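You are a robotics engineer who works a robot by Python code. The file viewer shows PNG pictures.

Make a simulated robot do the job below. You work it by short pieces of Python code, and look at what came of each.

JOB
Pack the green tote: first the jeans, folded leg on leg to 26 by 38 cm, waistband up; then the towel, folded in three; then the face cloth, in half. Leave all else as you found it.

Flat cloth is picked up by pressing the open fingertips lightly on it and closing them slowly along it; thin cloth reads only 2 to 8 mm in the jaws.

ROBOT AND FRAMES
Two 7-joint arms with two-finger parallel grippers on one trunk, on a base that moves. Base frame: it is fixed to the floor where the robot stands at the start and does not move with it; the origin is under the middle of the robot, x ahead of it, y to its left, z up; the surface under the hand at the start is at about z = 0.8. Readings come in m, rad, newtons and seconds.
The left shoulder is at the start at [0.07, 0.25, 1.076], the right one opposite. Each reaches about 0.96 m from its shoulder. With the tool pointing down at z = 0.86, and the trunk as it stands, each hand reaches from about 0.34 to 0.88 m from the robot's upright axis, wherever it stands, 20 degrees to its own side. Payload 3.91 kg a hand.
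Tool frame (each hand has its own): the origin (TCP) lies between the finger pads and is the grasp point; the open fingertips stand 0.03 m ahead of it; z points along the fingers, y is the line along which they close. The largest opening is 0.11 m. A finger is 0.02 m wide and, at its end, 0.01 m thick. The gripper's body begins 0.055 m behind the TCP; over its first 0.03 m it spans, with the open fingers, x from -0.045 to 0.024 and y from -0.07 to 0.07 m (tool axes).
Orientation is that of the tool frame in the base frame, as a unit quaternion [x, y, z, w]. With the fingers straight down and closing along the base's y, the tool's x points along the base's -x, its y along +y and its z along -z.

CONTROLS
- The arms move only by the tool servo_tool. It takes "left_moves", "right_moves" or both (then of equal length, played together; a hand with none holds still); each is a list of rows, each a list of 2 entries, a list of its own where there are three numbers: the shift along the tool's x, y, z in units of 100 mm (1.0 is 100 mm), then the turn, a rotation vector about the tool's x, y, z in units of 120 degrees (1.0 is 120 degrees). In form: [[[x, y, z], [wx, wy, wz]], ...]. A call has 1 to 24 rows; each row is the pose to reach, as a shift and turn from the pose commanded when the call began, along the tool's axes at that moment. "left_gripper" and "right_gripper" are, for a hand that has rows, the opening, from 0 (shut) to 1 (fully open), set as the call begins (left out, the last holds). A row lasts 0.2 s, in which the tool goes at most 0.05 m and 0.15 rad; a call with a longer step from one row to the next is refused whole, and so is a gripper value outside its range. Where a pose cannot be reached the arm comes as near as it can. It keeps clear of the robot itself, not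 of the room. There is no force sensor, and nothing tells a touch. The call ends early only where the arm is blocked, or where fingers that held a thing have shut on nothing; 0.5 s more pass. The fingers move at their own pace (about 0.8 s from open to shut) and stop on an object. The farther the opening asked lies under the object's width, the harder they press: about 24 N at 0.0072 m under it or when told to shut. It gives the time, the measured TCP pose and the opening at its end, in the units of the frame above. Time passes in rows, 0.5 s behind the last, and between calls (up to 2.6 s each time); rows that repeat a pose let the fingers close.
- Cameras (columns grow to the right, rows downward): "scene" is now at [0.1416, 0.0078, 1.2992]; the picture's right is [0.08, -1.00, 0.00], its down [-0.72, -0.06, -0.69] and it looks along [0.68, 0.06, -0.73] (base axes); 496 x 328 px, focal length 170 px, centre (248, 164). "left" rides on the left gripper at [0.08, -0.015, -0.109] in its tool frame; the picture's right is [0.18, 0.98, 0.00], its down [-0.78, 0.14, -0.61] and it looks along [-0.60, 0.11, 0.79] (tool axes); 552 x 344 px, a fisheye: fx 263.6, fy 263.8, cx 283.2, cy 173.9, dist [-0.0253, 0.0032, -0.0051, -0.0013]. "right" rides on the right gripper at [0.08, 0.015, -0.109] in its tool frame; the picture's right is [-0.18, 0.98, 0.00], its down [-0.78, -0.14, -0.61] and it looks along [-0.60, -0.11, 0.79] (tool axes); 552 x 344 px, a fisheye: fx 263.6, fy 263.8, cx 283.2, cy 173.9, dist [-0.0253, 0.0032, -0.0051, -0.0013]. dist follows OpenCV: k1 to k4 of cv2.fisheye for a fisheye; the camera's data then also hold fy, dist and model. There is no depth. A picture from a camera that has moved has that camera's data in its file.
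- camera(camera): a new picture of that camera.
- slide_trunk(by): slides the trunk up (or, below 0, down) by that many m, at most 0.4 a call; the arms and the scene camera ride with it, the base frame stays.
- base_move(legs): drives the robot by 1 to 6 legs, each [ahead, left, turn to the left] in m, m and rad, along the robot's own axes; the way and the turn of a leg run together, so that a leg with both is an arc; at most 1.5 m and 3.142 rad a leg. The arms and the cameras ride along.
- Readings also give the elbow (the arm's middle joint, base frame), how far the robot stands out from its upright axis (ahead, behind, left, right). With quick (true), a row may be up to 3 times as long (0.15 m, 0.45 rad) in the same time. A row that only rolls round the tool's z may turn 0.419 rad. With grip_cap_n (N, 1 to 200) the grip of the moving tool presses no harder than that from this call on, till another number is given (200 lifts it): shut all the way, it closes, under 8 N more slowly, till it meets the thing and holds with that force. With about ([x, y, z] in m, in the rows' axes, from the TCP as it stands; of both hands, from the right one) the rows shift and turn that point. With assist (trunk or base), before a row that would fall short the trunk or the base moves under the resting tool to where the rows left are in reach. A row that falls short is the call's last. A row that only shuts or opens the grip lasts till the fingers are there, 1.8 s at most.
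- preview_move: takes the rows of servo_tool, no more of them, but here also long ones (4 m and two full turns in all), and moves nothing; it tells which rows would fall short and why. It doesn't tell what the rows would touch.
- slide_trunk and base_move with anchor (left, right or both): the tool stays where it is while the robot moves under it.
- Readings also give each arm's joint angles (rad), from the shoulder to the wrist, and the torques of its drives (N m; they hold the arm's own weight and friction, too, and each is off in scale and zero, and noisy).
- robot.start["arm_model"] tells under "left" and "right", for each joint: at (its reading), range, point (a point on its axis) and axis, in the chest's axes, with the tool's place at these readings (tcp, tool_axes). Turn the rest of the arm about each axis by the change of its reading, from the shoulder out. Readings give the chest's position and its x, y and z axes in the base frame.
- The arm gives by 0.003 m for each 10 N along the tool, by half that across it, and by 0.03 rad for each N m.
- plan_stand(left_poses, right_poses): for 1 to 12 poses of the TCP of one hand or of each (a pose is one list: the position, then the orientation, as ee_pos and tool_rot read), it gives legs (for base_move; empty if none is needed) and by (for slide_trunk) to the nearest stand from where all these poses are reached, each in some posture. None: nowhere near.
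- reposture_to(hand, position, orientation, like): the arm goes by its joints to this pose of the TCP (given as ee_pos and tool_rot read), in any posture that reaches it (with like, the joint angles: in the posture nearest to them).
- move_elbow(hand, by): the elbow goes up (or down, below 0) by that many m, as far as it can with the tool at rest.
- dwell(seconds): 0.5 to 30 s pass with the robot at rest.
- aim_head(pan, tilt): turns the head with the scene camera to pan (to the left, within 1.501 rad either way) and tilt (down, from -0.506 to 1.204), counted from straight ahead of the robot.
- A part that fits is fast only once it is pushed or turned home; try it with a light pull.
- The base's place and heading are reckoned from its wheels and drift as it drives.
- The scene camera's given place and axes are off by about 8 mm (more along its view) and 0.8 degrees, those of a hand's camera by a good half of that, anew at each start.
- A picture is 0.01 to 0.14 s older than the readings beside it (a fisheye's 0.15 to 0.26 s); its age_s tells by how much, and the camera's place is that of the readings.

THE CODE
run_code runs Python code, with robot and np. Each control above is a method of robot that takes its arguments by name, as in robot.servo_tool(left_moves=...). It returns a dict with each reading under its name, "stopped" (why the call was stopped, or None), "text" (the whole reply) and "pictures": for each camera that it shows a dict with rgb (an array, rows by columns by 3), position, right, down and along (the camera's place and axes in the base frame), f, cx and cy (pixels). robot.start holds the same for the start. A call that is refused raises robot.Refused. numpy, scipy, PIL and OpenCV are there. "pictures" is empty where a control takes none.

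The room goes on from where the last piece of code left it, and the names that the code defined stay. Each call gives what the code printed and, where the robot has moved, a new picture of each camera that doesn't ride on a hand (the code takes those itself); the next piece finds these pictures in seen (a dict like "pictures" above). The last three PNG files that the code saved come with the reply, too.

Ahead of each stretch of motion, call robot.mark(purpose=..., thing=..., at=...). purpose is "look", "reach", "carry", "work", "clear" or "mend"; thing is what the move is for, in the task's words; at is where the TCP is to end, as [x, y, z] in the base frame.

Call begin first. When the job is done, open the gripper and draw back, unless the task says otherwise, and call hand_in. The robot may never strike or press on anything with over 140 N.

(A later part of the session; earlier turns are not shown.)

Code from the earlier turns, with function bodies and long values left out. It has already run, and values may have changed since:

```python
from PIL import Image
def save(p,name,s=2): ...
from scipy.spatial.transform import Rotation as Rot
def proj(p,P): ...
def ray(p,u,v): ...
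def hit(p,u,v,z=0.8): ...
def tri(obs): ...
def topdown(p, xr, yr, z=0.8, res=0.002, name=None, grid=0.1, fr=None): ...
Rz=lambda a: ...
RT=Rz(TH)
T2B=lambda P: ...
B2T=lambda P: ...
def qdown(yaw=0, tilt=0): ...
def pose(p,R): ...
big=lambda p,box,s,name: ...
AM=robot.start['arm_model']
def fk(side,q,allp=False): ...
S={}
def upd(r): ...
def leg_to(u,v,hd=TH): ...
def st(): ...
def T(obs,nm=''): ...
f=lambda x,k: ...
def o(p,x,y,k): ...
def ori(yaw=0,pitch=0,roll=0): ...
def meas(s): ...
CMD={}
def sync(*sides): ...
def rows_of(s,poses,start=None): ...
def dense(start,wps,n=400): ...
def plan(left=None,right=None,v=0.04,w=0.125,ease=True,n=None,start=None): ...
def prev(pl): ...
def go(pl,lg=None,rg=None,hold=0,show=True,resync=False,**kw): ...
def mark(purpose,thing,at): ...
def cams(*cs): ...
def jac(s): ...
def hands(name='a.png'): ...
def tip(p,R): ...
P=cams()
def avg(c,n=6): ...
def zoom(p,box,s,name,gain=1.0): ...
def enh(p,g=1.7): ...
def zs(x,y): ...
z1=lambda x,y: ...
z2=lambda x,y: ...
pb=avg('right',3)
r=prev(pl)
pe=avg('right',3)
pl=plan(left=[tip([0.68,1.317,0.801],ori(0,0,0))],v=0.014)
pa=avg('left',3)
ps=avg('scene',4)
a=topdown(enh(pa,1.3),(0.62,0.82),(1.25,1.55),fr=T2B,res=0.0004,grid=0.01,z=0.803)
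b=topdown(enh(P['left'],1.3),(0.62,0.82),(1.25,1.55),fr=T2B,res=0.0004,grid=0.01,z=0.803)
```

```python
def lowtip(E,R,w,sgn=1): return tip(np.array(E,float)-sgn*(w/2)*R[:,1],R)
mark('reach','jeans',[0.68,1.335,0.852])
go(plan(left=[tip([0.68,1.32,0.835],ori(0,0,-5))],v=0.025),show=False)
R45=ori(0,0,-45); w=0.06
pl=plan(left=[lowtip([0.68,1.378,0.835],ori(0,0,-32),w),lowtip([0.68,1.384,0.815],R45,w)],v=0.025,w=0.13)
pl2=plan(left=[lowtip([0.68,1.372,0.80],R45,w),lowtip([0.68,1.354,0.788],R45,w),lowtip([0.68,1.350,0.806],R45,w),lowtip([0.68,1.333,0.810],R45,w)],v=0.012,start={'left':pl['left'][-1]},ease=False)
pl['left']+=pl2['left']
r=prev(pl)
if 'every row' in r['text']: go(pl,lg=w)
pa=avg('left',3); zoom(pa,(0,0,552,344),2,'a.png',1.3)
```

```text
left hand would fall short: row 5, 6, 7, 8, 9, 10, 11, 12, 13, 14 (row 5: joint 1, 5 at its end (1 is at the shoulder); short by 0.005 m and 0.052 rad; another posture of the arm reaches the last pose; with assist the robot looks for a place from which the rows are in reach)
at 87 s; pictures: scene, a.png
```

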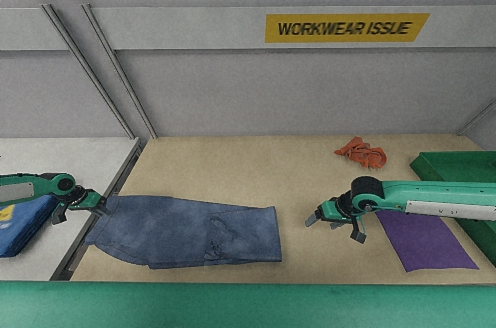

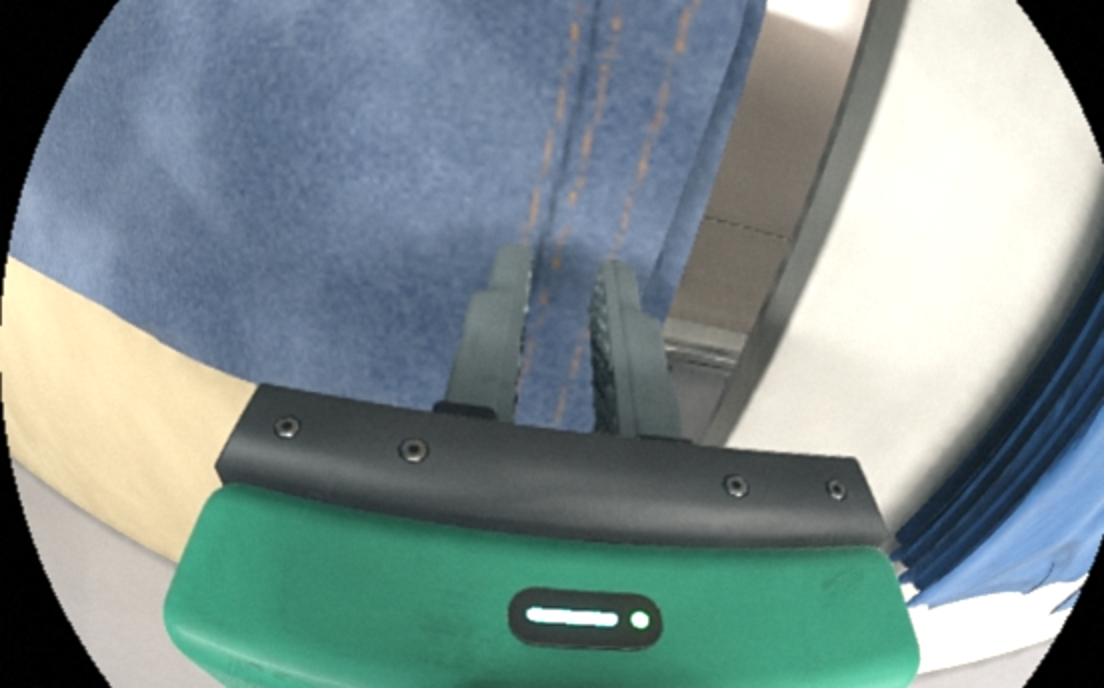

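```python
from scipy.optimize import least_squares
def to_chest(p,R,base=None,cz=None):
    if base is None:
        C=np.array(S['chest axes']); c=np.array(S['chest position']); 
        if C[0,1]*np.sin(S['robot x, y, heading'][2])<0: C=C.T
        c=c.copy()
        if cz: c[2]=cz
        return C@(T2B(p)-c), C@(RT@R)
    u,v,h=base; C=Rz(np.radians(h)).T
    return C@(np.array(p)-np.array([u,v,cz or S['chest position'][2]])),C@R
def ik(side,p,R,q0,reg=0.02,**kw):
    pc,Rc=to_chest(p,R,**kw); rg=np.array(AM[side]['range']); lo,hi=rg[:,0]+0.02,rg[:,1]-0.02
    mid=(lo+hi)/2; hw=(hi-lo)/2; q0=np.clip(q0,lo+1e-4,hi-1e-4)
    def F(q):
        P,Rt=fk(side,q)
        return np.r_[(P-pc)*10,Rot.from_matrix(Rt@Rc.T).as_rotvec()*2,reg*((q-mid)/hw)**3,0.004*(q-q0)]
    r=least_squares(F,q0,bounds=(lo,hi),max_nfev=60)
    e=np.linalg.norm(r.fun[:6]); _,_,pts,_=fk(side,r.x,True)
    return r.x,e,np.min(np.minimum(r.x-rg[:,0],rg[:,1]-r.x)),pts[3]
def ikpath(side,poses,q0,**kw):
    q=np.array(q0,float)
    for p,R in poses:
        q,e,m,el=ik(side,p,R,q,**kw); print('  ',np.round(p,2),np.round(q,2),'err %.3f marg %.2f'%(e,m),'elb',np.round(el,2))
st()
fold=[lowtip([0.68,1.384,0.815],R45,w),tip([0.68,1.335,0.81],R45),tip([0.68,1.23,0.98],ori(0,0,-35)),tip([0.68,1.0,1.10],ori(0,0,-5)),tip([0.68,0.78,1.0],ori(0,0,25)),tip([0.68,0.67,0.86],ori(0,0,45))]
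for q0 in ([1.5,0.9,-1.8,1.3,1.8,-0.8,1.0],S['left_joint angles'],[0.5,0.9,-0.8,1.3,0.8,-0.8,1.0]):
    print(q0); ikpath('left',fold,q0)
print('base moved'); ikpath('left',fold,S['left_joint angles'],base=(0.2,0.88,0))
```

```text
t 87.5 base [0.231 0.738] -1.4 chest z 1.274 stop None
left [0.6802 1.3224 0.8652] z [ 0.   -0.09 -1.  ] y [ 0.    1.   -0.09] open 0.0201 elb [0.41 1.37 1.31] q [-1.    1.82  0.24  1.64  1.8  -0.78  0.12]
right [0.5996 0.4715 0.9273] z [ 0.    0.26 -0.97] y [0.   0.97 0.26] open 0.0901 elb [0.45 0.12 1.27] q [ 1.6   1.2  -2.16  2.32 -1.85  0.92 -2.02]
[1.5, 0.9, -1.8, 1.3, 1.8, -0.8, 1.0]
   [0.68 1.38 0.86] [ 0.38  1.23 -0.7   0.93  2.18 -1.55 -0.59] err 0.000 marg 0.46 elb [ 0.13  0.62 -0.13]
   [0.68 1.36 0.83] [ 0.24  1.16 -0.51  0.98  2.08 -1.52 -0.54] err 0.000 marg 0.48 elb [ 0.12  0.61 -0.16]
   [0.68 1.25 1.  ] [ 0.35  1.6  -0.68  1.71  2.2  -1.22 -0.07] err 0.000 marg 0.66 elb [0.08 0.65 0.01]
   [0.68 1.   1.13] [ 1.64  1.14 -1.52  2.23  1.71 -1.57  1.11] err 0.000 marg 0.28 elb [0.25 0.61 0.02]
   [0.68 0.77 1.03] [ 1.78  0.16 -1.99  1.89  1.71 -1.58  1.68] err 0.000 marg 0.43 elb [0.46 0.29 0.08]
   [0.68 0.65 0.88] [ 1.35 -0.3  -2.06  1.21  1.53 -1.89  1.6 ] err 0.000 marg 0.10 elb [ 0.43  0.11 -0.09]
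[-1.004, 1.82, 0.244, 1.644, 1.803, -0.78, 0.115]
   [0.68 1.38 0.86] [-1.13  1.82  0.19  1.24  2.84 -1.08 -0.82] err 0.465 marg 0.02 elb [0.17 0.64 0.03]
   [0.68 1.36 0.83] [-1.13  1.82  0.17  1.34  2.84 -0.96 -0.8 ] err 0.555 marg 0.02 elb [0.17 0.64 0.03]
   [0.68 1.25 1.  ] [-0.01  1.63 -0.34  1.71  2.23 -1.2  -0.1 ] err 0.000 marg 0.63 elb [0.09 0.65 0.02]
   [0.68 1.   1.13] [ 1.61  1.14 -1.48  2.23  1.7  -1.58  1.11] err 0.000 marg 0.28 elb [0.25 0.61 0.01]
   [0.68 0.77 1.03] [ 1.78  0.16 -1.99  1.89  1.71 -1.58  1.68] err 0.000 marg 0.43 elb [0.46 0.29 0.08]
   [0.68 0.65 0.88] [ 1.35 -0.3  -2.06  1.21  1.53 -1.89  1.6 ] err 0.000 marg 0.10 elb [ 0.43  0.11 -0.09]
[0.5, 0.9, -0.8, 1.3, 0.8, -0.8, 1.0]
   [0.68 1.38 0.86] [ 0.28  1.18 -0.49  0.93  2.06 -1.6  -0.56] err 0.000 marg 0.40 elb [ 0.13  0.62 -0.15]
   [0.68 1.36 0.83] [ 0.23  1.16 -0.48  0.98  2.06 -1.53 -0.54] err 0.000 marg 0.47 elb [ 0.12  0.61 -0.16]
   [0.68 1.25 1.  ] [ 0.34  1.6  -0.67  1.71  2.2  -1.22 -0.07] err 0.000 marg 0.66 elb [0.08 0.65 0.01]
   [0.68 1.   1.13] [ 1.64  1.14 -1.52  2.23  1.71 -1.57  1.11] err 0.000 marg 0.28 elb [0.25 0.61 0.02]
   [0.68 0.77 1.03] [ 1.78  0.16 -1.99  1.89  1.71 -1.58  1.68] err 0.000 marg 0.43 elb [0.46 0.29 0.08]
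   [0.68 0.65 0.88] [ 1.35 -0.3  -2.06  1.21  1.53 -1.89  1.6 ] err 0.000 marg 0.10 elb [ 0.43  0.11 -0.09]
base moved
   [0.68 1.38 0.86] [-1.13  1.96  0.23  1.54  2.84 -0.81 -0.63] err 0.457 marg 0.02 elb [0.21 0.62 0.05]
   [0.68 1.36 0.83] [-1.13  1.99  0.2   1.62  2.84 -0.68 -0.61] err 0.623 marg 0.02 elb [0.22 0.61 0.05]
   [0.68 1.25 1.  ] [-0.89  1.96  0.39  1.89  2.42 -0.81  0.04] err 0.000 marg 0.26 elb [0.2  0.62 0.09]
   [0.68 1.   1.13] [-0.99  2.54  1.    2.06  1.95 -1.1   1.24] err 0.000 marg 0.02 elb [0.36 0.46 0.18]
   [0.68 0.77 1.03] [-1.13  2.55  1.09  2.19  1.67 -0.9   1.49] err 2.417 marg 0.02 elb [0.38 0.46 0.14]
   [0.68 0.65 0.88] [-1.13  2.55  0.94  2.24  1.52 -0.73  1.53] err 4.198 marg 0.02 elb [0.38 0.46 0.14]
at 87 s; pictures: none, as the robot has not moved
```

```python
upd(robot.move_elbow(hand='left',by=-0.15)); st()
r=prev(pl)
if 'every row' in r['text']: go(pl,lg=w)
pa=avg('left',3); zoom(pa,(0,0,552,344),2,'a.png',1.3)
```

```text
t 88.5 base [0.231 0.738] -1.4 chest z 1.2755 stop None
left [0.6796 1.3228 0.8656] z [-0.   -0.09 -1.  ] y [ 0.    1.   -0.09] open 0.0201 elb [0.39 1.38 1.29] q [-1.15  1.74  0.47  1.64  1.71 -0.87  0.13]
right [0.6    0.4716 0.9271] z [ 0.    0.26 -0.97] y [0.   0.97 0.26] open 0.0901 elb [0.45 0.12 1.27] q [ 1.59  1.2  -2.17  2.32 -1.86  0.91 -2.02]
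left hand would fall short: row 5, 6, 7, 8, 9, 10, 11, 12, 13, 14 (row 5: joint 1, 5 at its end (1 is at the shoulder); short by 0.005 m and 0.052 rad; another posture of the arm reaches the last pose; with assist the robot looks for a place from which the rows are in reach)
at 89 s; pictures: scene, a.png
```

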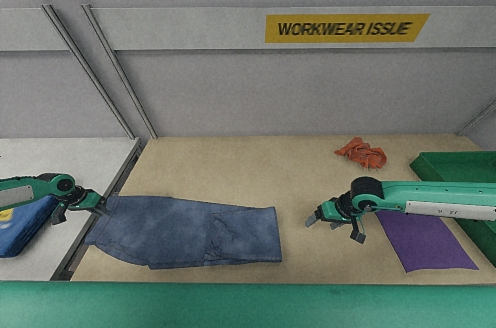

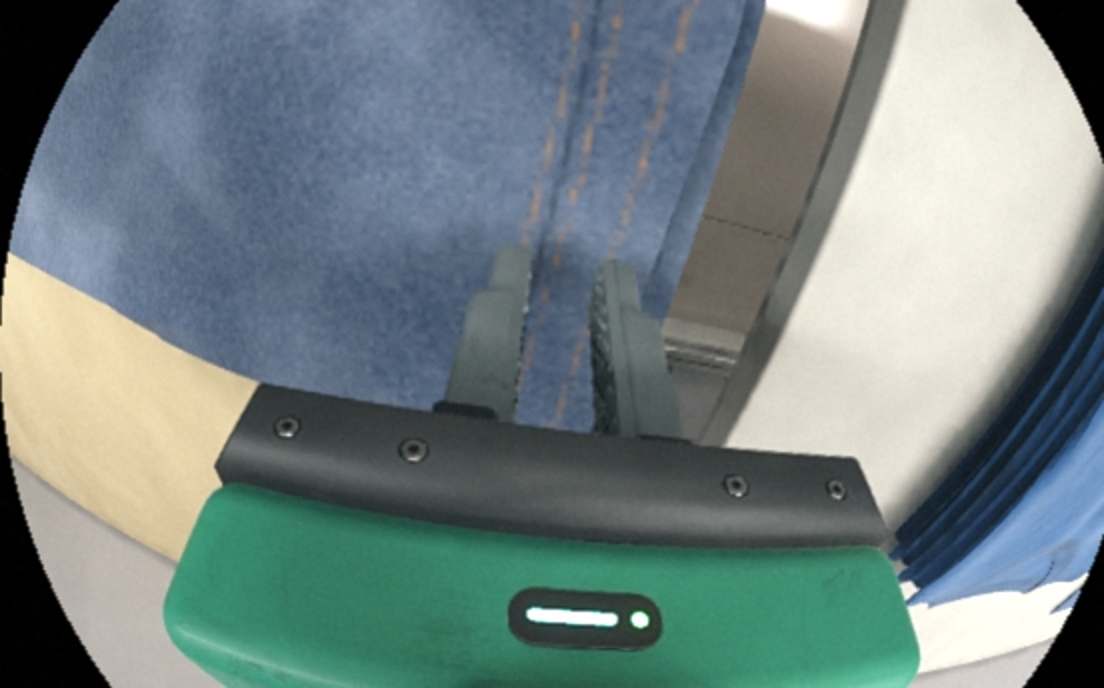

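```python
def from_chest(P):
    C=np.array(S['chest axes']); c=np.array(S['chest position'])
    if C[0,1]*np.sin(S['robot x, y, heading'][2])<0: C=C.T
    return B2T(C.T@P+c)
tp=tip([0.68,1.35,0.90],ori(0,0,-28))
qt,e,m,el=ik('left',*tp,[0.4,1.3,-0.7,1.1,2.18,-1.4,-0.5]); print(qt.round(2),e,m,el)
up=tip([0.68,1.325,0.89],ori(0,0,-10)); q0,_,_,_=ik('left',*up,S['left_joint angles'],reg=0)
print(q0.round(2))
for a in np.linspace(0,1,9):
    P_,R_=fk('left',q0+(qt-q0)*a); print(from_chest(P_+0.03*R_[:,2]).round(3))
```

```text
[ 0.21  1.47 -0.58  1.37  2.05 -1.3  -0.3 ] 5.741696519512984e-05 0.702262601051366 [ 0.0932181   0.64674765 -0.044228  ]
[-1.02  1.63  0.54  1.64  1.76 -1.07  0.04]
[0.68  1.325 0.89 ]
[0.675 1.339 0.894]
[0.67  1.349 0.897]
[0.667 1.356 0.898]
[0.665 1.36  0.898]
[0.665 1.361 0.898]
[0.668 1.359 0.898]
[0.673 1.355 0.898]
[0.68 1.35 0.9 ]
at 89 s; pictures: none, as the robot has not moved
```

```python
def repost(s,tp,like):
    q=pose(T2B(tp[0]),RT@tp[1])
    r=upd(robot.reposture_to(hand=s,position=q[:3],orientation=q[3:],like=list(map(float,like)))); CMD[s]=(np.array(tp[0]),tp[1]); st(); return r
go(plan(left=[tip([0.68,1.328,0.875],ori(0,0,-12))],v=0.03),lg=w,show=False)
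tp=tip([0.68,1.35,0.885],ori(0,0,-32))
repost('left',tp,qt)
pl=plan(left=[lowtip([0.68,1.384,0.818],R45,w)],v=0.025,w=0.13)
pl['left']+=pl2['left']
r=prev(pl)
if 'every row' in r['text']: go(pl,lg=w)
pa=avg('left',3); zoom(pa,(0,0,552,344),2,'a.png',1.3)
```

```text
t 93.0 base [0.231 0.738] -1.4 chest z 1.2749 stop None
left [0.6802 1.3659 0.9101] z [ 0.   -0.53 -0.85] y [-0.    0.85 -0.53] open 0.0598 elb [0.34 1.38 1.21] q [ 0.17  1.43 -0.53  1.31  2.09 -1.34 -0.36]
right [0.5997 0.472  0.9272] z [ 0.    0.26 -0.97] y [0.   0.97 0.26] open 0.0901 elb [0.45 0.12 1.27] q [ 1.6   1.2  -2.17  2.32 -1.86  0.91 -2.02]
every row is in reach
t 95.6 base [0.231 0.738] -1.4 chest z 1.2759 stop None
left [0.6793 1.3325 0.8529] z [ 0.   -0.7  -0.71] y [ 0.    0.71 -0.7 ] open 0.0598 elb [0.36 1.36 1.15] q [ 0.18  1.25 -0.52  1.15  2.16 -1.43 -0.48]
right [0.5999 0.4719 0.9272] z [ 0.    0.26 -0.97] y [0.   0.97 0.26] open 0.0901 elb [0.45 0.12 1.27] q [ 1.6   1.2  -2.17  2.32 -1.86  0.91 -2.02]
 err left [-0.7 -0.5  0.5] [ 0.23 -0.14 -0.01] tq [11.29, 25.04, 8.75, 2.61, 0.92, -0.29, -0.05]
at 96 s; pictures: scene, a.png
```

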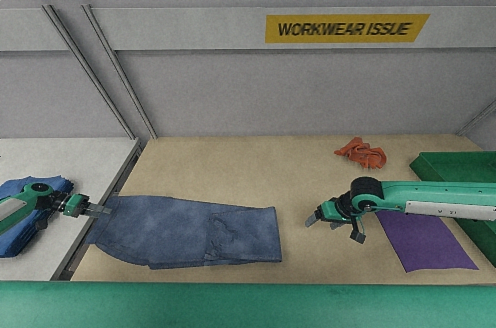

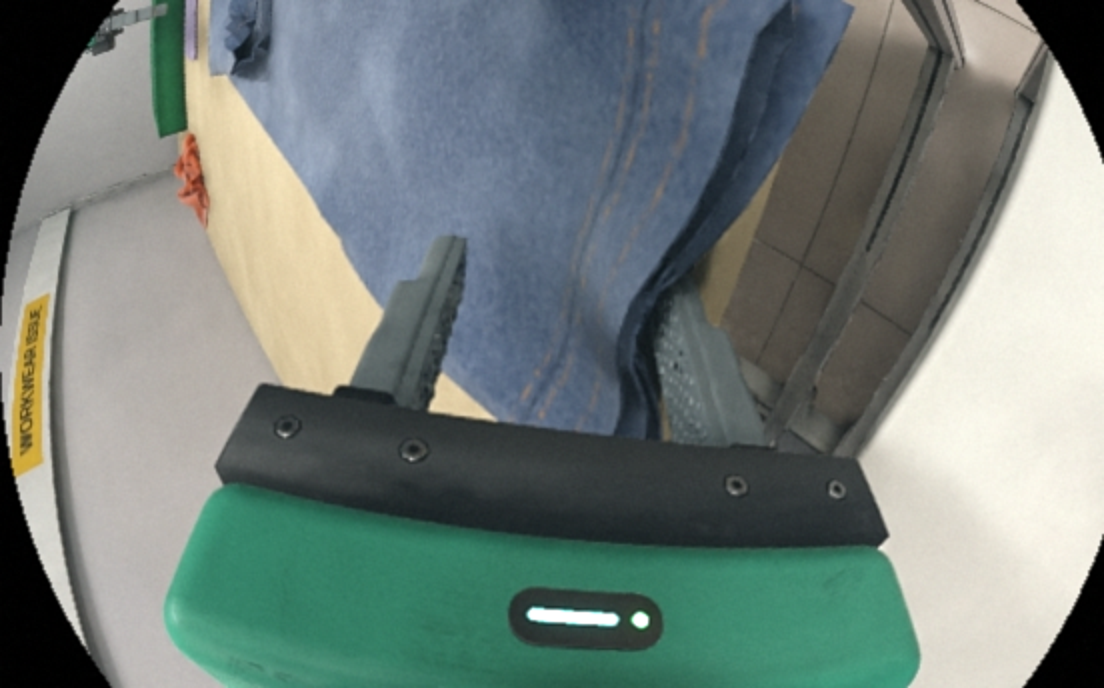

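```python
mark('work','jeans',[0.68,1.33,0.845])
rows=[tip([0.68,v_,z_],R45) for v_,z_ in((1.305,0.831),(1.303,0.829),(1.304,0.827),(1.306,0.825),(1.308,0.823),(1.309,0.822),(1.309,0.822))]
go({'left':rows},lg=0,grip_cap_n=45)
pa=avg('left',3); zoom(pa,(0,0,552,344),2,'a.png',1.3); ps=avg('scene',4)
topdown(enh(ps),(0.42,0.85),(0.52,1.45),fr=T2B,res=0.0008,grid=0.05,z=0.815,name='c.png');
```

```text
t 97.1 base [0.231 0.738] -1.4 chest z 1.2759 stop None
left [0.6798 1.3308 0.8439] z [ 0.   -0.71 -0.71] y [-0.    0.71 -0.71] open 0.0065 elb [0.36 1.36 1.14] q [ 0.18  1.23 -0.53  1.13  2.15 -1.43 -0.48]
right [0.5998 0.472  0.9272] z [ 0.    0.26 -0.97] y [0.   0.97 0.26] open 0.0901 elb [0.45 0.12 1.27] q [ 1.6   1.2  -2.17  2.32 -1.86  0.91 -2.02]
 err left [-0.2  0.6  0.7] [ 0.1  -0.01  0.06] tq [11.34, 24.01, 8.74, 3.91, 0.65, -0.32, 0.08]
at 97 s; pictures: scene, a.png, c.png
```

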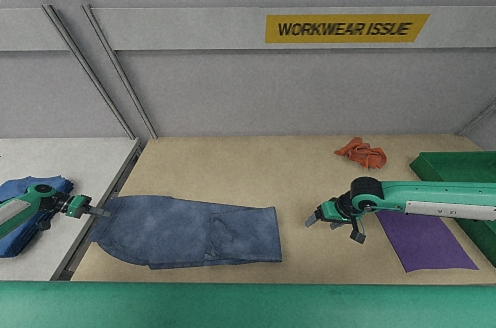

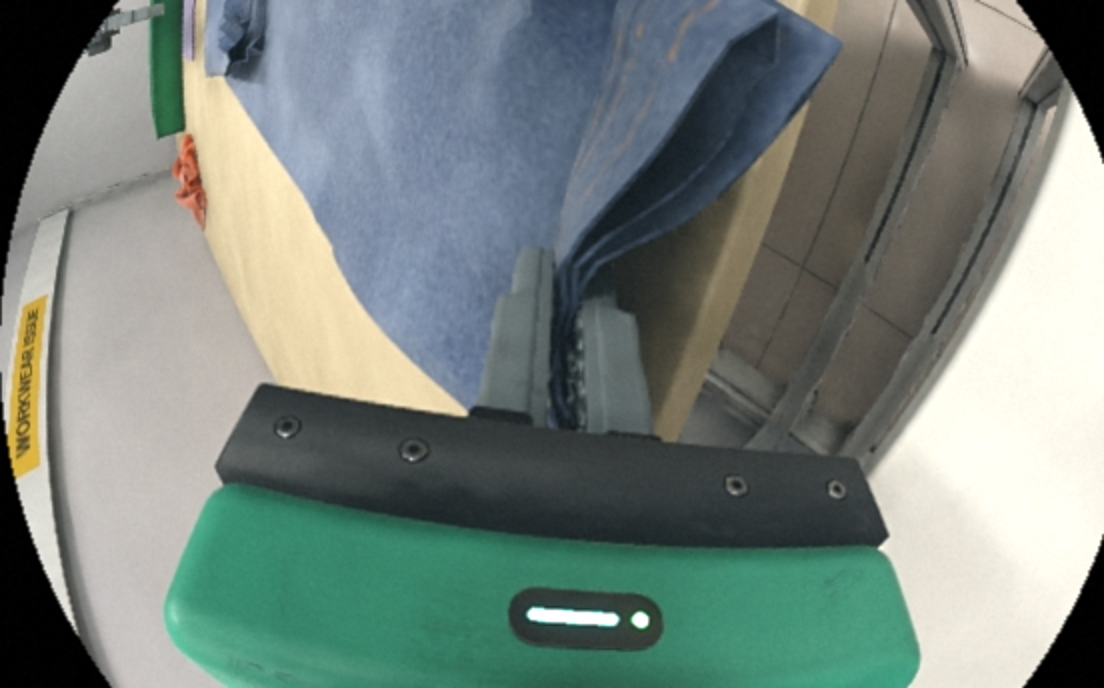

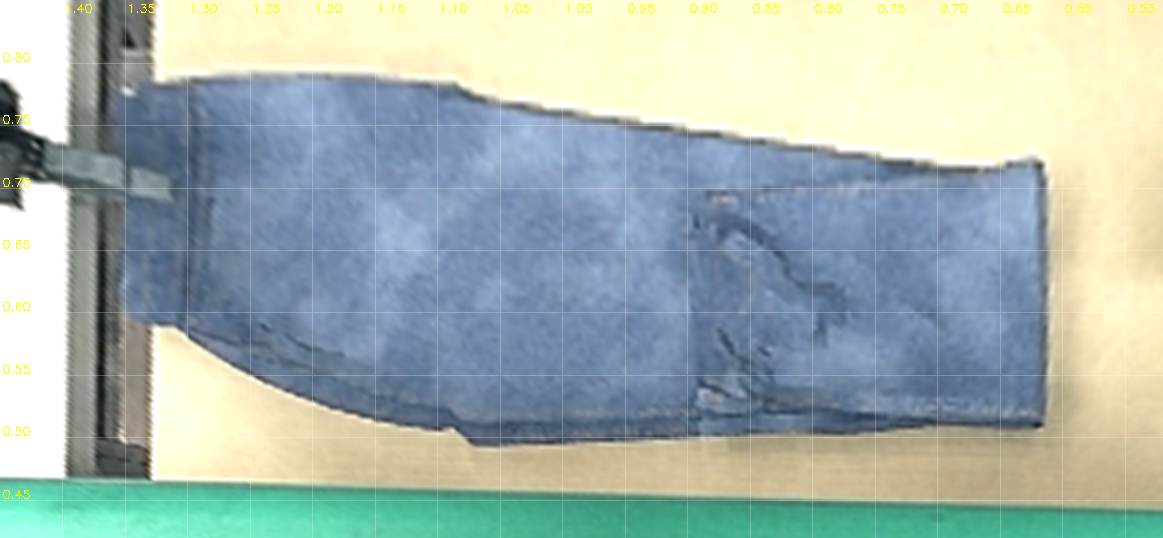

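```python
mark('work','jeans',[0.66,0.642,0.872])
Lw=[tip([0.68,1.272,0.91],ori(0,0,-40)),tip([0.677,1.15,1.045],ori(0,0,-28)),tip([0.672,0.995,1.105],ori(0,0,-5)),tip([0.667,0.84,1.045],ori(0,0,17)),tip([0.662,0.72,0.925],ori(0,0,34)),tip([0.66,0.666,0.853],ori(0,0,44))]
Rw=[tip([0.60,v_,z_],ori(0,0,t_)) for v_,z_,t_ in((0.47,0.90,16),(0.44,0.90,19),(0.40,0.90,23),(0.36,0.90,26),(0.335,0.90,29),(0.33,0.90,30))]
pl=plan(left=Lw,right=Rw,v=0.04); print(len(pl['left']))
r=prev(pl)
if 'every row' in r['text']: go(pl)
pa=avg('left',3); zoom(pa,(0,0,552,344),2,'a.png',1.3); ps=avg('scene',4); pb=avg('right',3); zoom(pb,(0,0,552,344),2,'b.png',1.3)
topdown(enh(ps),(0.42,0.85),(0.42,1.15),fr=T2B,res=0.0007,grid=0.05,z=0.82,name='c.png');
```

```text
25
Traceback (most recent call last):
  File "code46", line 6, in <module>
    r=prev(pl)
  File "code10", line 43, in prev
    r=robot.preview_move(**{s+'_moves':rows_of(s,p) for s,p in pl.items()}); print(r['text']); return r
Refused: the rows must be a list of 1 to 24 entries
at 97 s; pictures: none, as the robot has not moved
```

```python
pl=plan(left=Lw,right=Rw,v=0.04,n=24)
r=prev(pl)
if 'every row' in r['text']: go(pl)
pa=avg('left',3); zoom(pa,(0,0,552,344),2,'a.png',1.3); ps=avg('scene',4); pb=avg('right',3); zoom(pb,(0,0,552,344),2,'b.png',1.3)
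topdown(enh(ps),(0.42,0.85),(0.42,1.15),fr=T2B,res=0.0007,grid=0.05,z=0.82,name='c.png');
```

```text
every row is in reach
t 103.0 base [0.231 0.738] -1.4 chest z 1.2766 stop None
left [0.6595 0.6445 0.875 ] z [-0.    0.69 -0.72] y [-0.    0.72  0.69] open 0.0065 elb [0.67 0.84 1.19] q [ 1.37 -0.32 -2.11  1.27  1.59 -1.83  1.67]
right [0.5995 0.3143 0.9255] z [-0.01  0.5  -0.87] y [0.   0.87 0.5 ] open 0.0901 elb [0.3  0.09 1.27] q [ 1.62  1.6  -2.16  2.03 -1.25  0.93 -2.98]
 err left [-0.5 -0.6  0.4] [-0.13 -0.06  0.12] tq [23.27, -4.33, 8.87, 0.98, 0.17, -0.53, 0.03]
 err right [-0.5 -0.7 -0.5] [-0.06  0.44  0.08] tq [6.94, 0.59, 6.01, 1.45, 0.1, -0.28, 0.07]
at 103 s; pictures: scene, a.png, b.png, c.png
```

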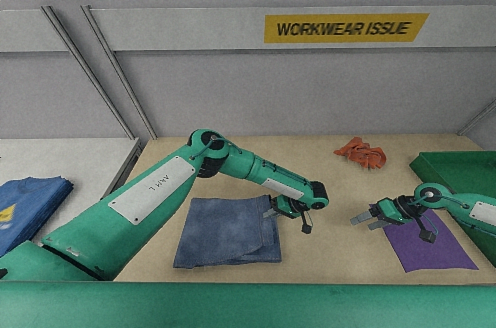

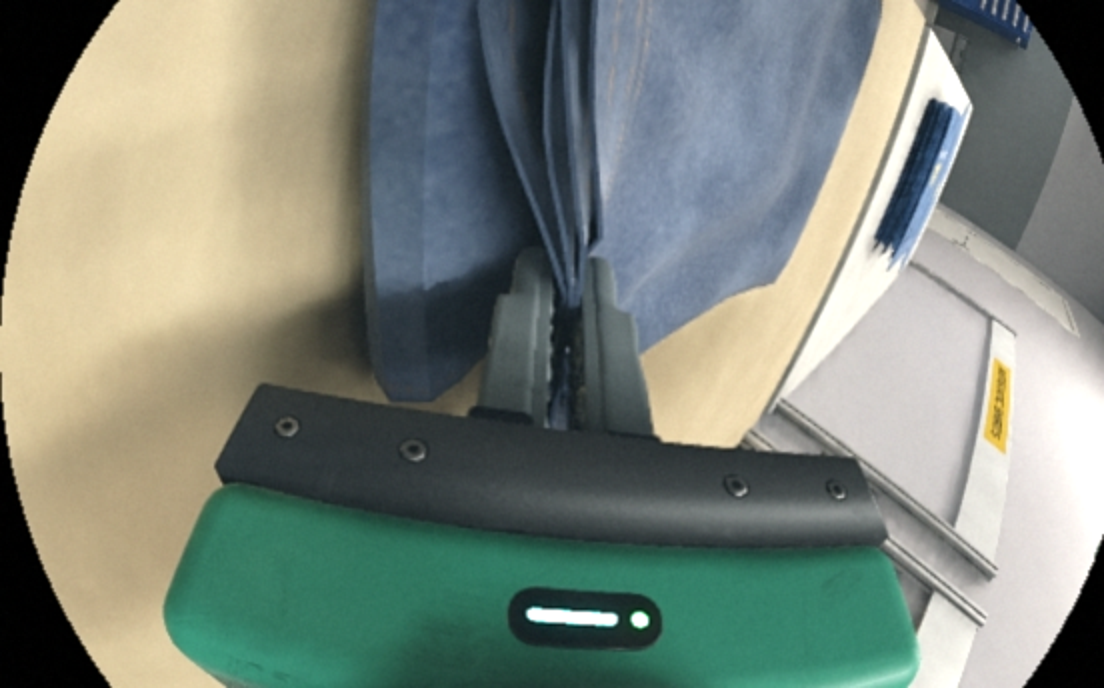

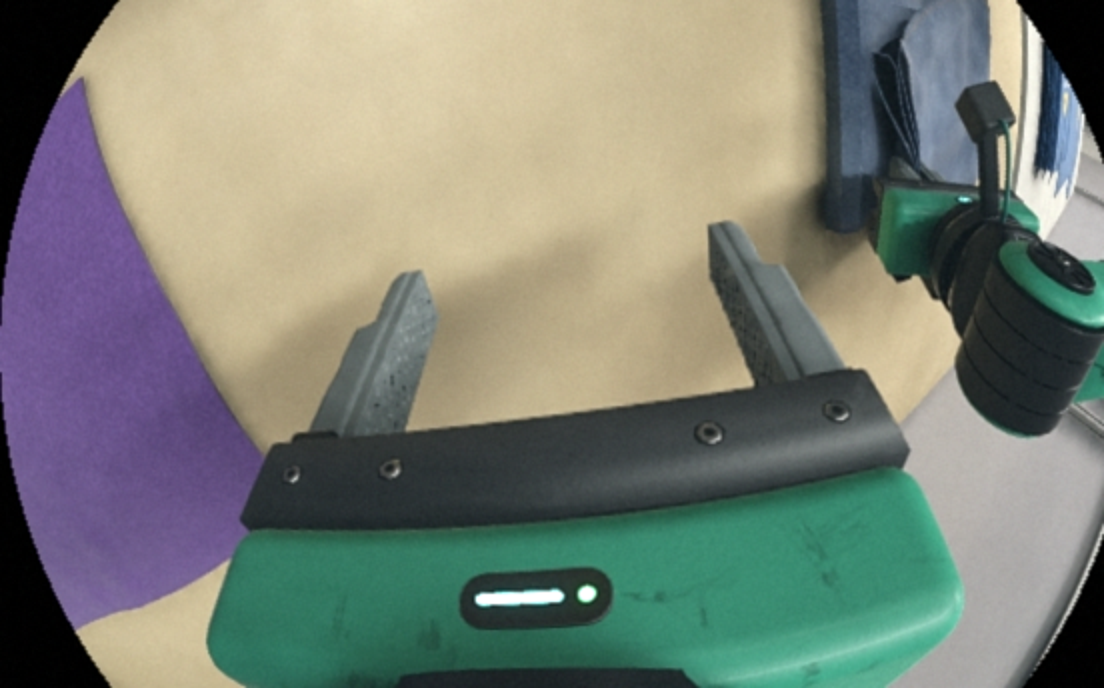

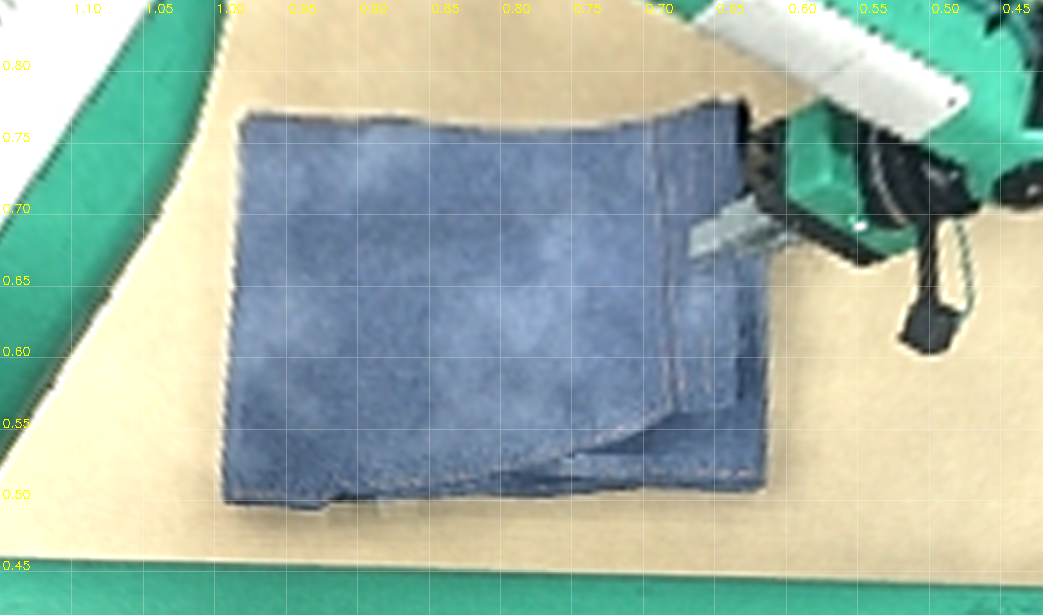

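```python
mark('clear','jeans',[0.635,0.99,0.93])
go(plan(left=[tip([0.66,0.662,0.844],ori(0,0,46))],n=1),show=False)
Lw=[tip([0.66,0.662,0.844],ori(0,0,46)),tip([0.66,0.628,0.862],ori(0,0,46)),tip([0.655,0.66,0.93],ori(0,0,30)),tip([0.645,0.85,0.95],ori(0,0,0)),tip([0.635,1.0,0.91],ori(0,0,-22)),tip([0.635,1.005,0.885],ori(0,0,-28))]
Rw=[tip([0.60,0.33,0.90],ori(-16,0,30)),tip([0.60,0.33,0.90],ori(-42,0,29)),tip([0.605,0.35,0.905],ori(-75,0,28)),tip([0.615,0.44,0.91],ori(-120,0,28)),tip([0.63,0.575,0.905],ori(-165,0,28)),tip([0.635,0.605,0.885],ori(-180,0,28))]
pl=plan(left=Lw,right=Rw,v=0.047,w=0.146,n=24,ease=False)
def maxstep(pl):
    for s,p in pl.items():
        q=[CMD[s]]+p
        print(s,len(p),max(np.linalg.norm(a[0]-b[0]) for a,b in zip(q,q[1:])).round(4),round(max(Rot.from_matrix(a[1].T@b[1]).magnitude() for a,b in zip(q,q[1:])),3))
maxstep(pl); r=prev(pl)
```

```text
left 24 0.0413 0.087
right 24 0.0248 0.131
every row is in reach
at 104 s; pictures: scene
```

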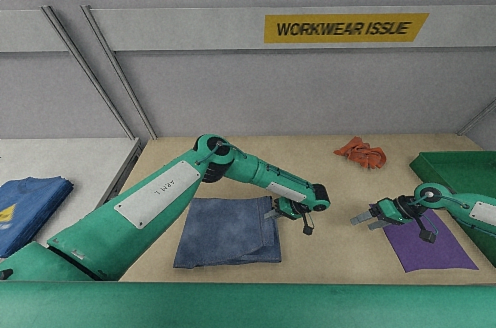

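```python
go({s:p[:7] for s,p in pl.items()},lg=0.026,rg=0.08,show=False)
mark('reach','jeans',[0.635,1.02,0.911])
go({s:p[7:] for s,p in pl.items()},lg=0.07,resync=True)
pa=avg('left',3); pb=avg('right',3); ps=avg('scene',4)
Image.fromarray(np.hstack([enh(pa,1.3)['rgb'],enh(pb,1.3)['rgb']])).resize((1656,516),Image.LANCZOS).save('a.png')
a=topdown(enh(pa,1.3),(0.5,0.82),(0.85,1.1),fr=T2B,res=0.0005,grid=0.05,z=0.812)
b=topdown(enh(pb,1.3),(0.45,0.77),(0.52,0.77),fr=T2B,res=0.0005,grid=0.05,z=0.812)
Image.fromarray(np.hstack([a[:639],b[:639]])).save('b.png')
topdown(enh(ps),(0.42,0.85),(0.42,1.15),fr=T2B,res=0.0007,grid=0.05,z=0.82,name='c.png');
```

```text
t 110.9 base [0.231 0.738] -1.4 chest z 1.2754 stop None
left [0.635  1.0185 0.9121] z [ 0.   -0.47 -0.88] y [-0.    0.88 -0.47] open 0.0704 elb [0.42 1.37 1.24] q [ 1.27  1.33 -1.84  2.17  1.56 -0.79  0.73]
right [0.6344 0.5905 0.9106] z [-0.01  0.47 -0.88] y [-0.   -0.88 -0.47] open 0.0802 elb [0.55 0.18 1.24] q [ 1.47  0.91 -2.08  2.2  -1.85  0.67  1.28]
 err left [ 0.  -0.6  0.6] [0.14 0.07 0.17] tq [13.31, 3.81, 8.36, 6.01, 0.23, 0.18, 0.04]
 err right [-0.6 -0.4 -0.9] [-0.1   0.34  0.03] tq [15.71, 2.61, 5.98, 2.23, -0.06, -0.72, -0.06]
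at 111 s; pictures: scene, a.png, b.png, c.png
```

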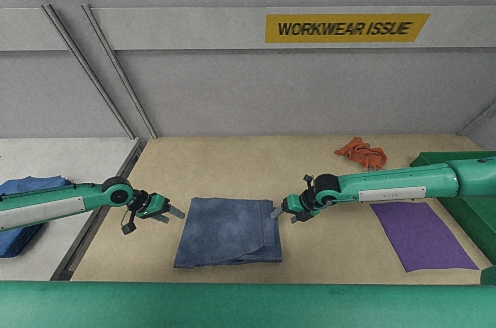

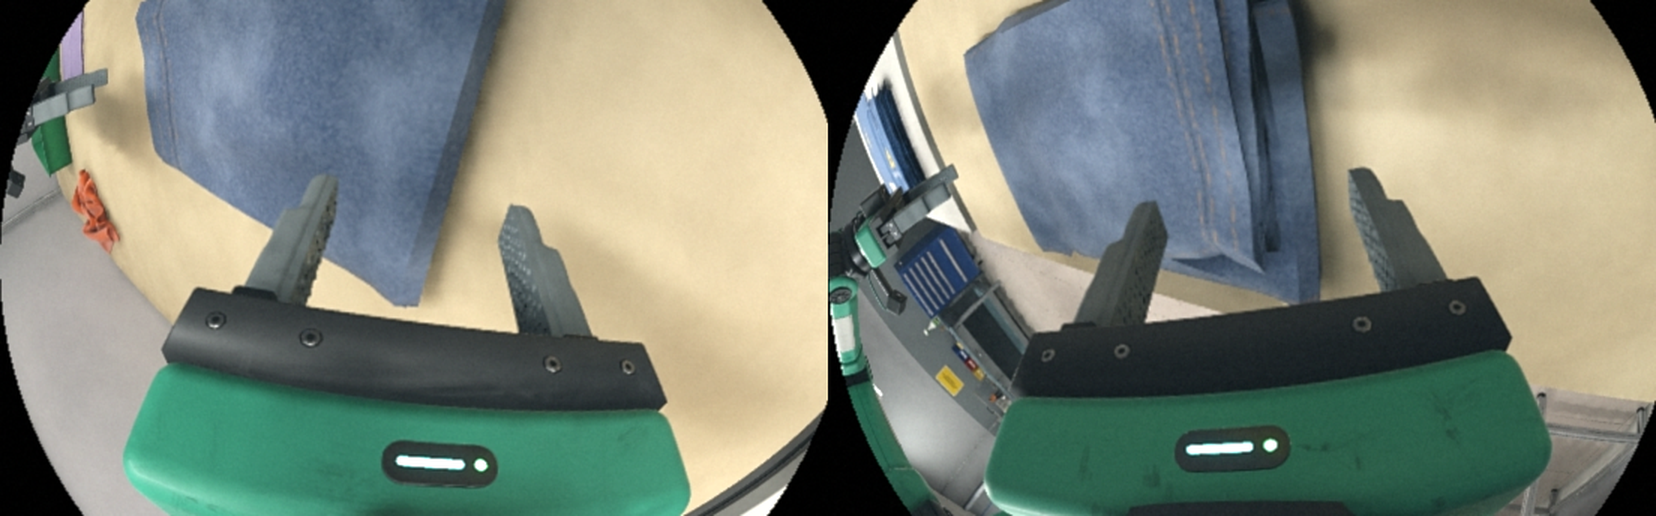

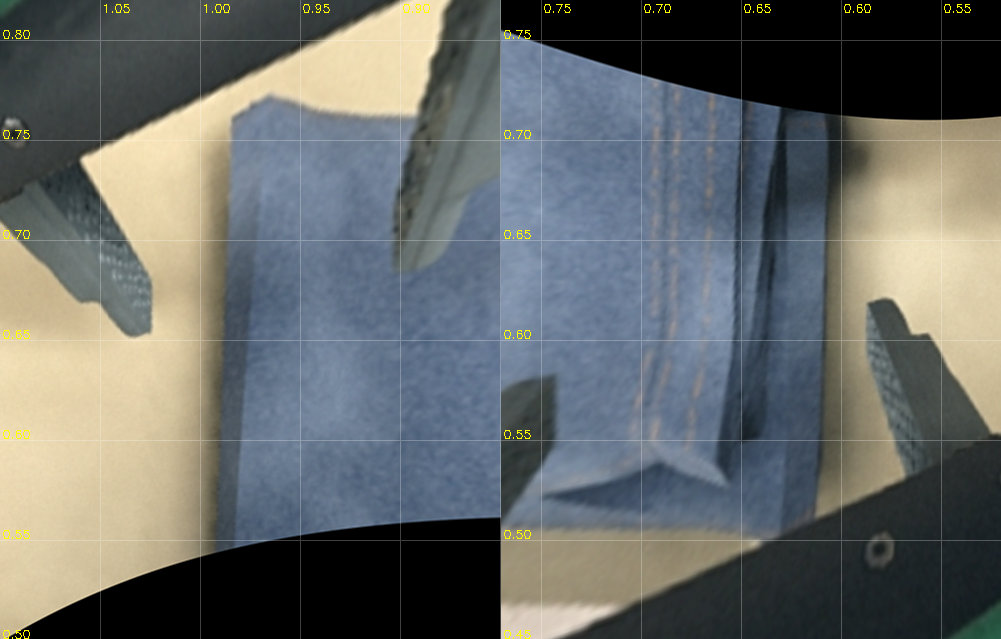

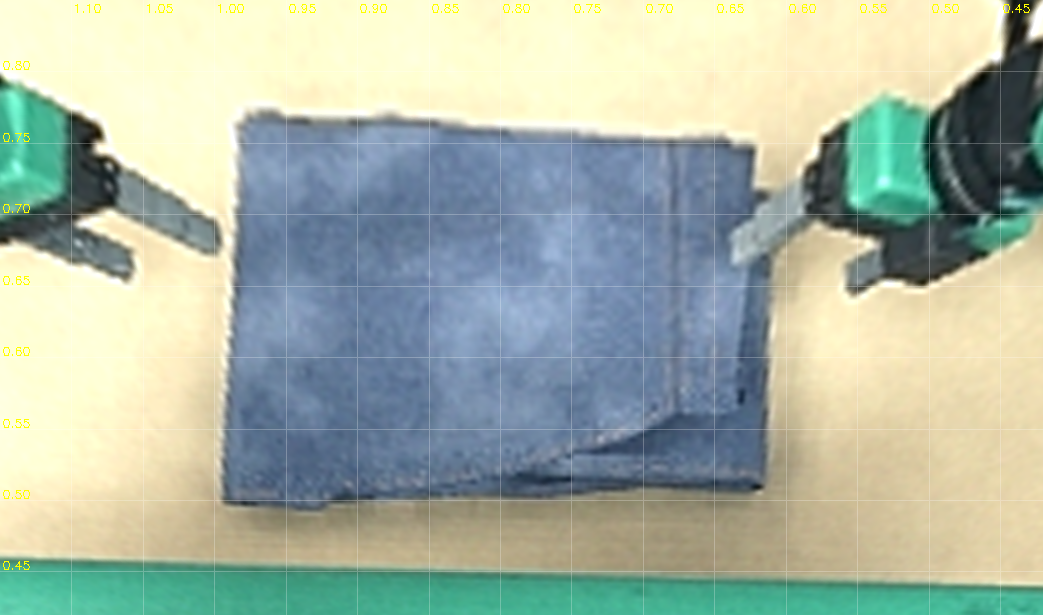

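```python
UG=0.635
def LR(vl,zl,vr,zr,t,u=UG,n=None):
    return tip([u,vl,zl],ori(0,0,-t)),tip([u,vr,zr],ori(-180,0,t))
def both(seq,**kw): return plan(left=[a for a,b in seq],right=[b for a,b in seq],**kw)
mark('reach','jeans',[UG,0.977,0.843])
pl=both([LR(0.975,0.84,0.628,0.842,23),LR(0.967,0.8135,0.637,0.8155,22)],v=0.022)
r=prev(pl); go(pl,lg=0.065,rg=0.075)
Pq=hands('b.png')
mark('work','jeans',[UG,0.965,0.833])
pl=both([LR(0.947,0.808,0.661,0.810,38)],n=5,ease=False)
r=prev(pl)
if 'every row' in r['text']: go(pl,lg=0,rg=0,hold=1,grip_cap_n=50)
Pq=hands('a.png'); ps=avg('scene',3); zoom(ps,(120,170,340,285),6,'c.png',1.7)
```

```text
every row is in reach
t 112.3 base [0.231 0.738] -1.4 chest z 1.2764 stop None
left [0.6352 0.979  0.8421] z [ 0.   -0.38 -0.93] y [ 0.    0.93 -0.38] open 0.0656 elb [0.49 1.34 1.2 ] q [ 1.2   1.13 -1.93  2.1   1.24 -0.74  1.03]
right [0.6356 0.6254 0.844 ] z [ 0.    0.38 -0.93] y [ 0.   -0.93 -0.38] open 0.0751 elb [0.6  0.23 1.2 ] q [ 1.34  0.73 -2.09  2.08 -2.07  0.72  1.49]
 err left [0.2 0.7 0.8] [-0.09 -0.27 -0.02] tq [13.15, 2.95, 6.44, 6.36, 0.53, 0.24, 0.13]
 err right [ 0.6 -0.3  0.7] [ 0.05 -0.24  0.13] tq [15.91, 2.78, 4.87, 2.45, -0.22, -0.46, 0.02]
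every row is in reach
t 114.1 base [0.231 0.738] -1.4 chest z 1.275 stop None
left [0.6352 0.9661 0.8323] z [-0.   -0.62 -0.79] y [ 0.    0.79 -0.62] open 0.0126 elb [0.47 1.34 1.19] q [ 1.1   1.16 -1.88  2.01  1.67 -0.51  0.56]
right [0.6359 0.6407 0.8369] z [ 0.    0.62 -0.78] y [ 0.   -0.78 -0.62] open 0.0173 elb [0.57 0.21 1.18] q [ 1.28  0.78 -2.09  2.03 -1.94  0.39  1.28]
 err left [0.2 0.6 0.7] [ 0.04  0.1  -0.25] tq [13.85, 5.16, 7.13, 6.6, 0.32, 0.28, 0.05]
 err right [ 0.9 -1.8  3.3] [ 0.34 -0.22 -0.08] tq [14.13, 2.55, 3.56, 2.41, -0.11, -0.47, -0.06]
at 114 s; pictures: scene, b.png, a.png, c.png
```

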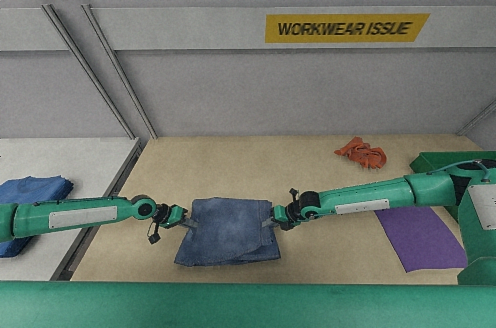

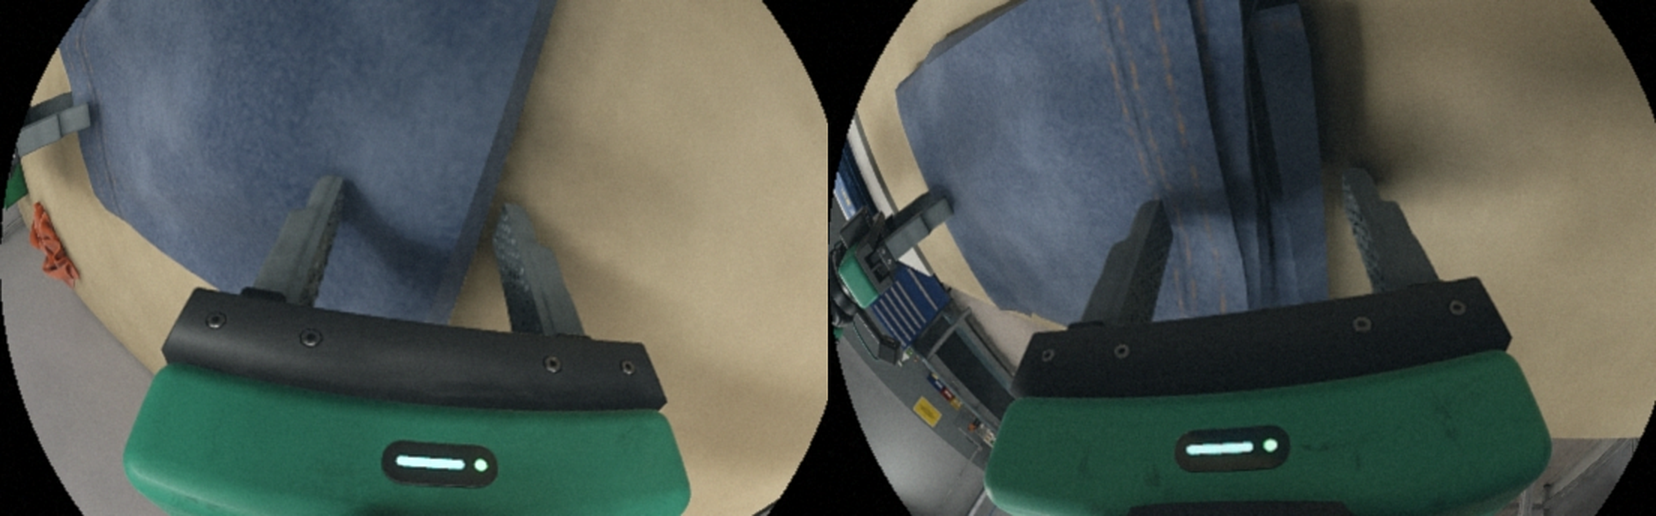

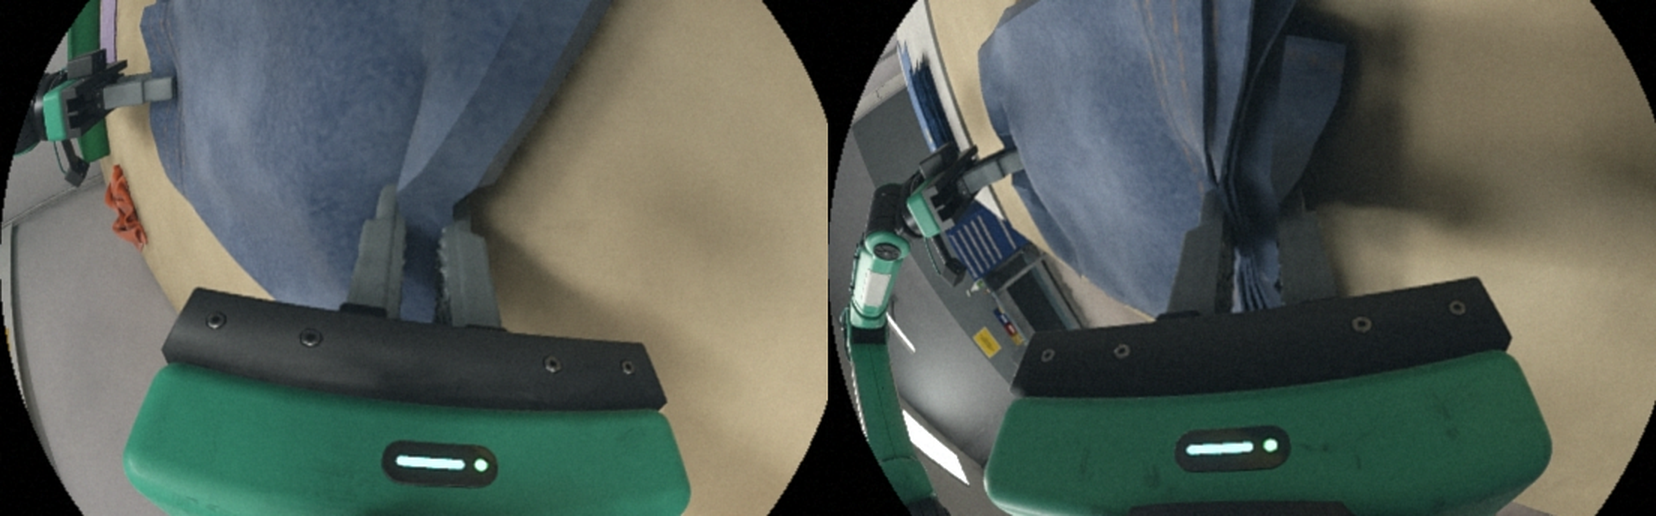

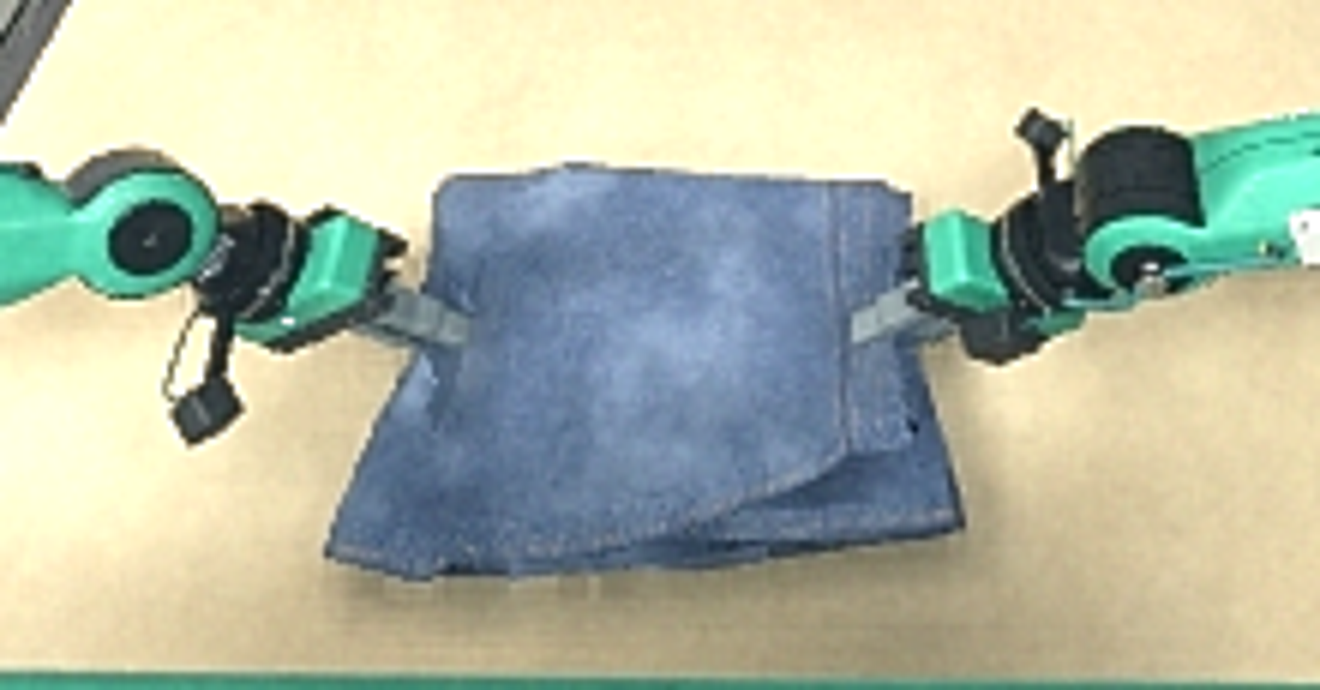

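```python
mark('carry','jeans',[0.69,0.52,1.03])
def pk(u,vc,z,d,t): return LR(vc+d/2,z,vc-d/2,z,t,u=u)
pl=both([pk(0.637,0.80,0.87,0.262,37),pk(0.655,0.76,0.97,0.255,34),pk(0.68,0.66,1.005,0.255,30)],v=0.035)
r=prev(pl)
if 'every row' in r['text']: go(pl)
Pq=hands('a.png'); ps=avg('scene',3); save(ps,'c.png',3)
```

```text
every row is in reach
t 116.6 base [0.231 0.738] -1.3 chest z 1.2765 stop None
left [0.6794 0.8009 1.0314] z [ 0.   -0.51 -0.86] y [ 0.    0.86 -0.51] open 0.0112 elb [0.6  1.26 1.25] q [ 1.5   0.8  -1.74  2.2   1.49 -0.9   1.39]
right [0.6802 0.5166 1.0308] z [ 0.    0.51 -0.86] y [-0.   -0.86 -0.51] open 0.016 elb [0.47 0.13 1.29] q [ 1.68  1.16 -1.94  2.19 -1.35  0.89  0.86]
 err left [-0.6 -1.6  0.4] [-0.37 -0.1  -0.15] tq [21.46, 1.06, 11.21, 3.38, 0.07, 0.39, -0.05]
 err right [ 0.2 -0.9 -0.2] [ 0.39 -0.01 -0.18] tq [15.74, 0.46, 7.42, 0.09, 0.05, -0.53, -0.03]
at 117 s; pictures: scene, a.png, c.png
```

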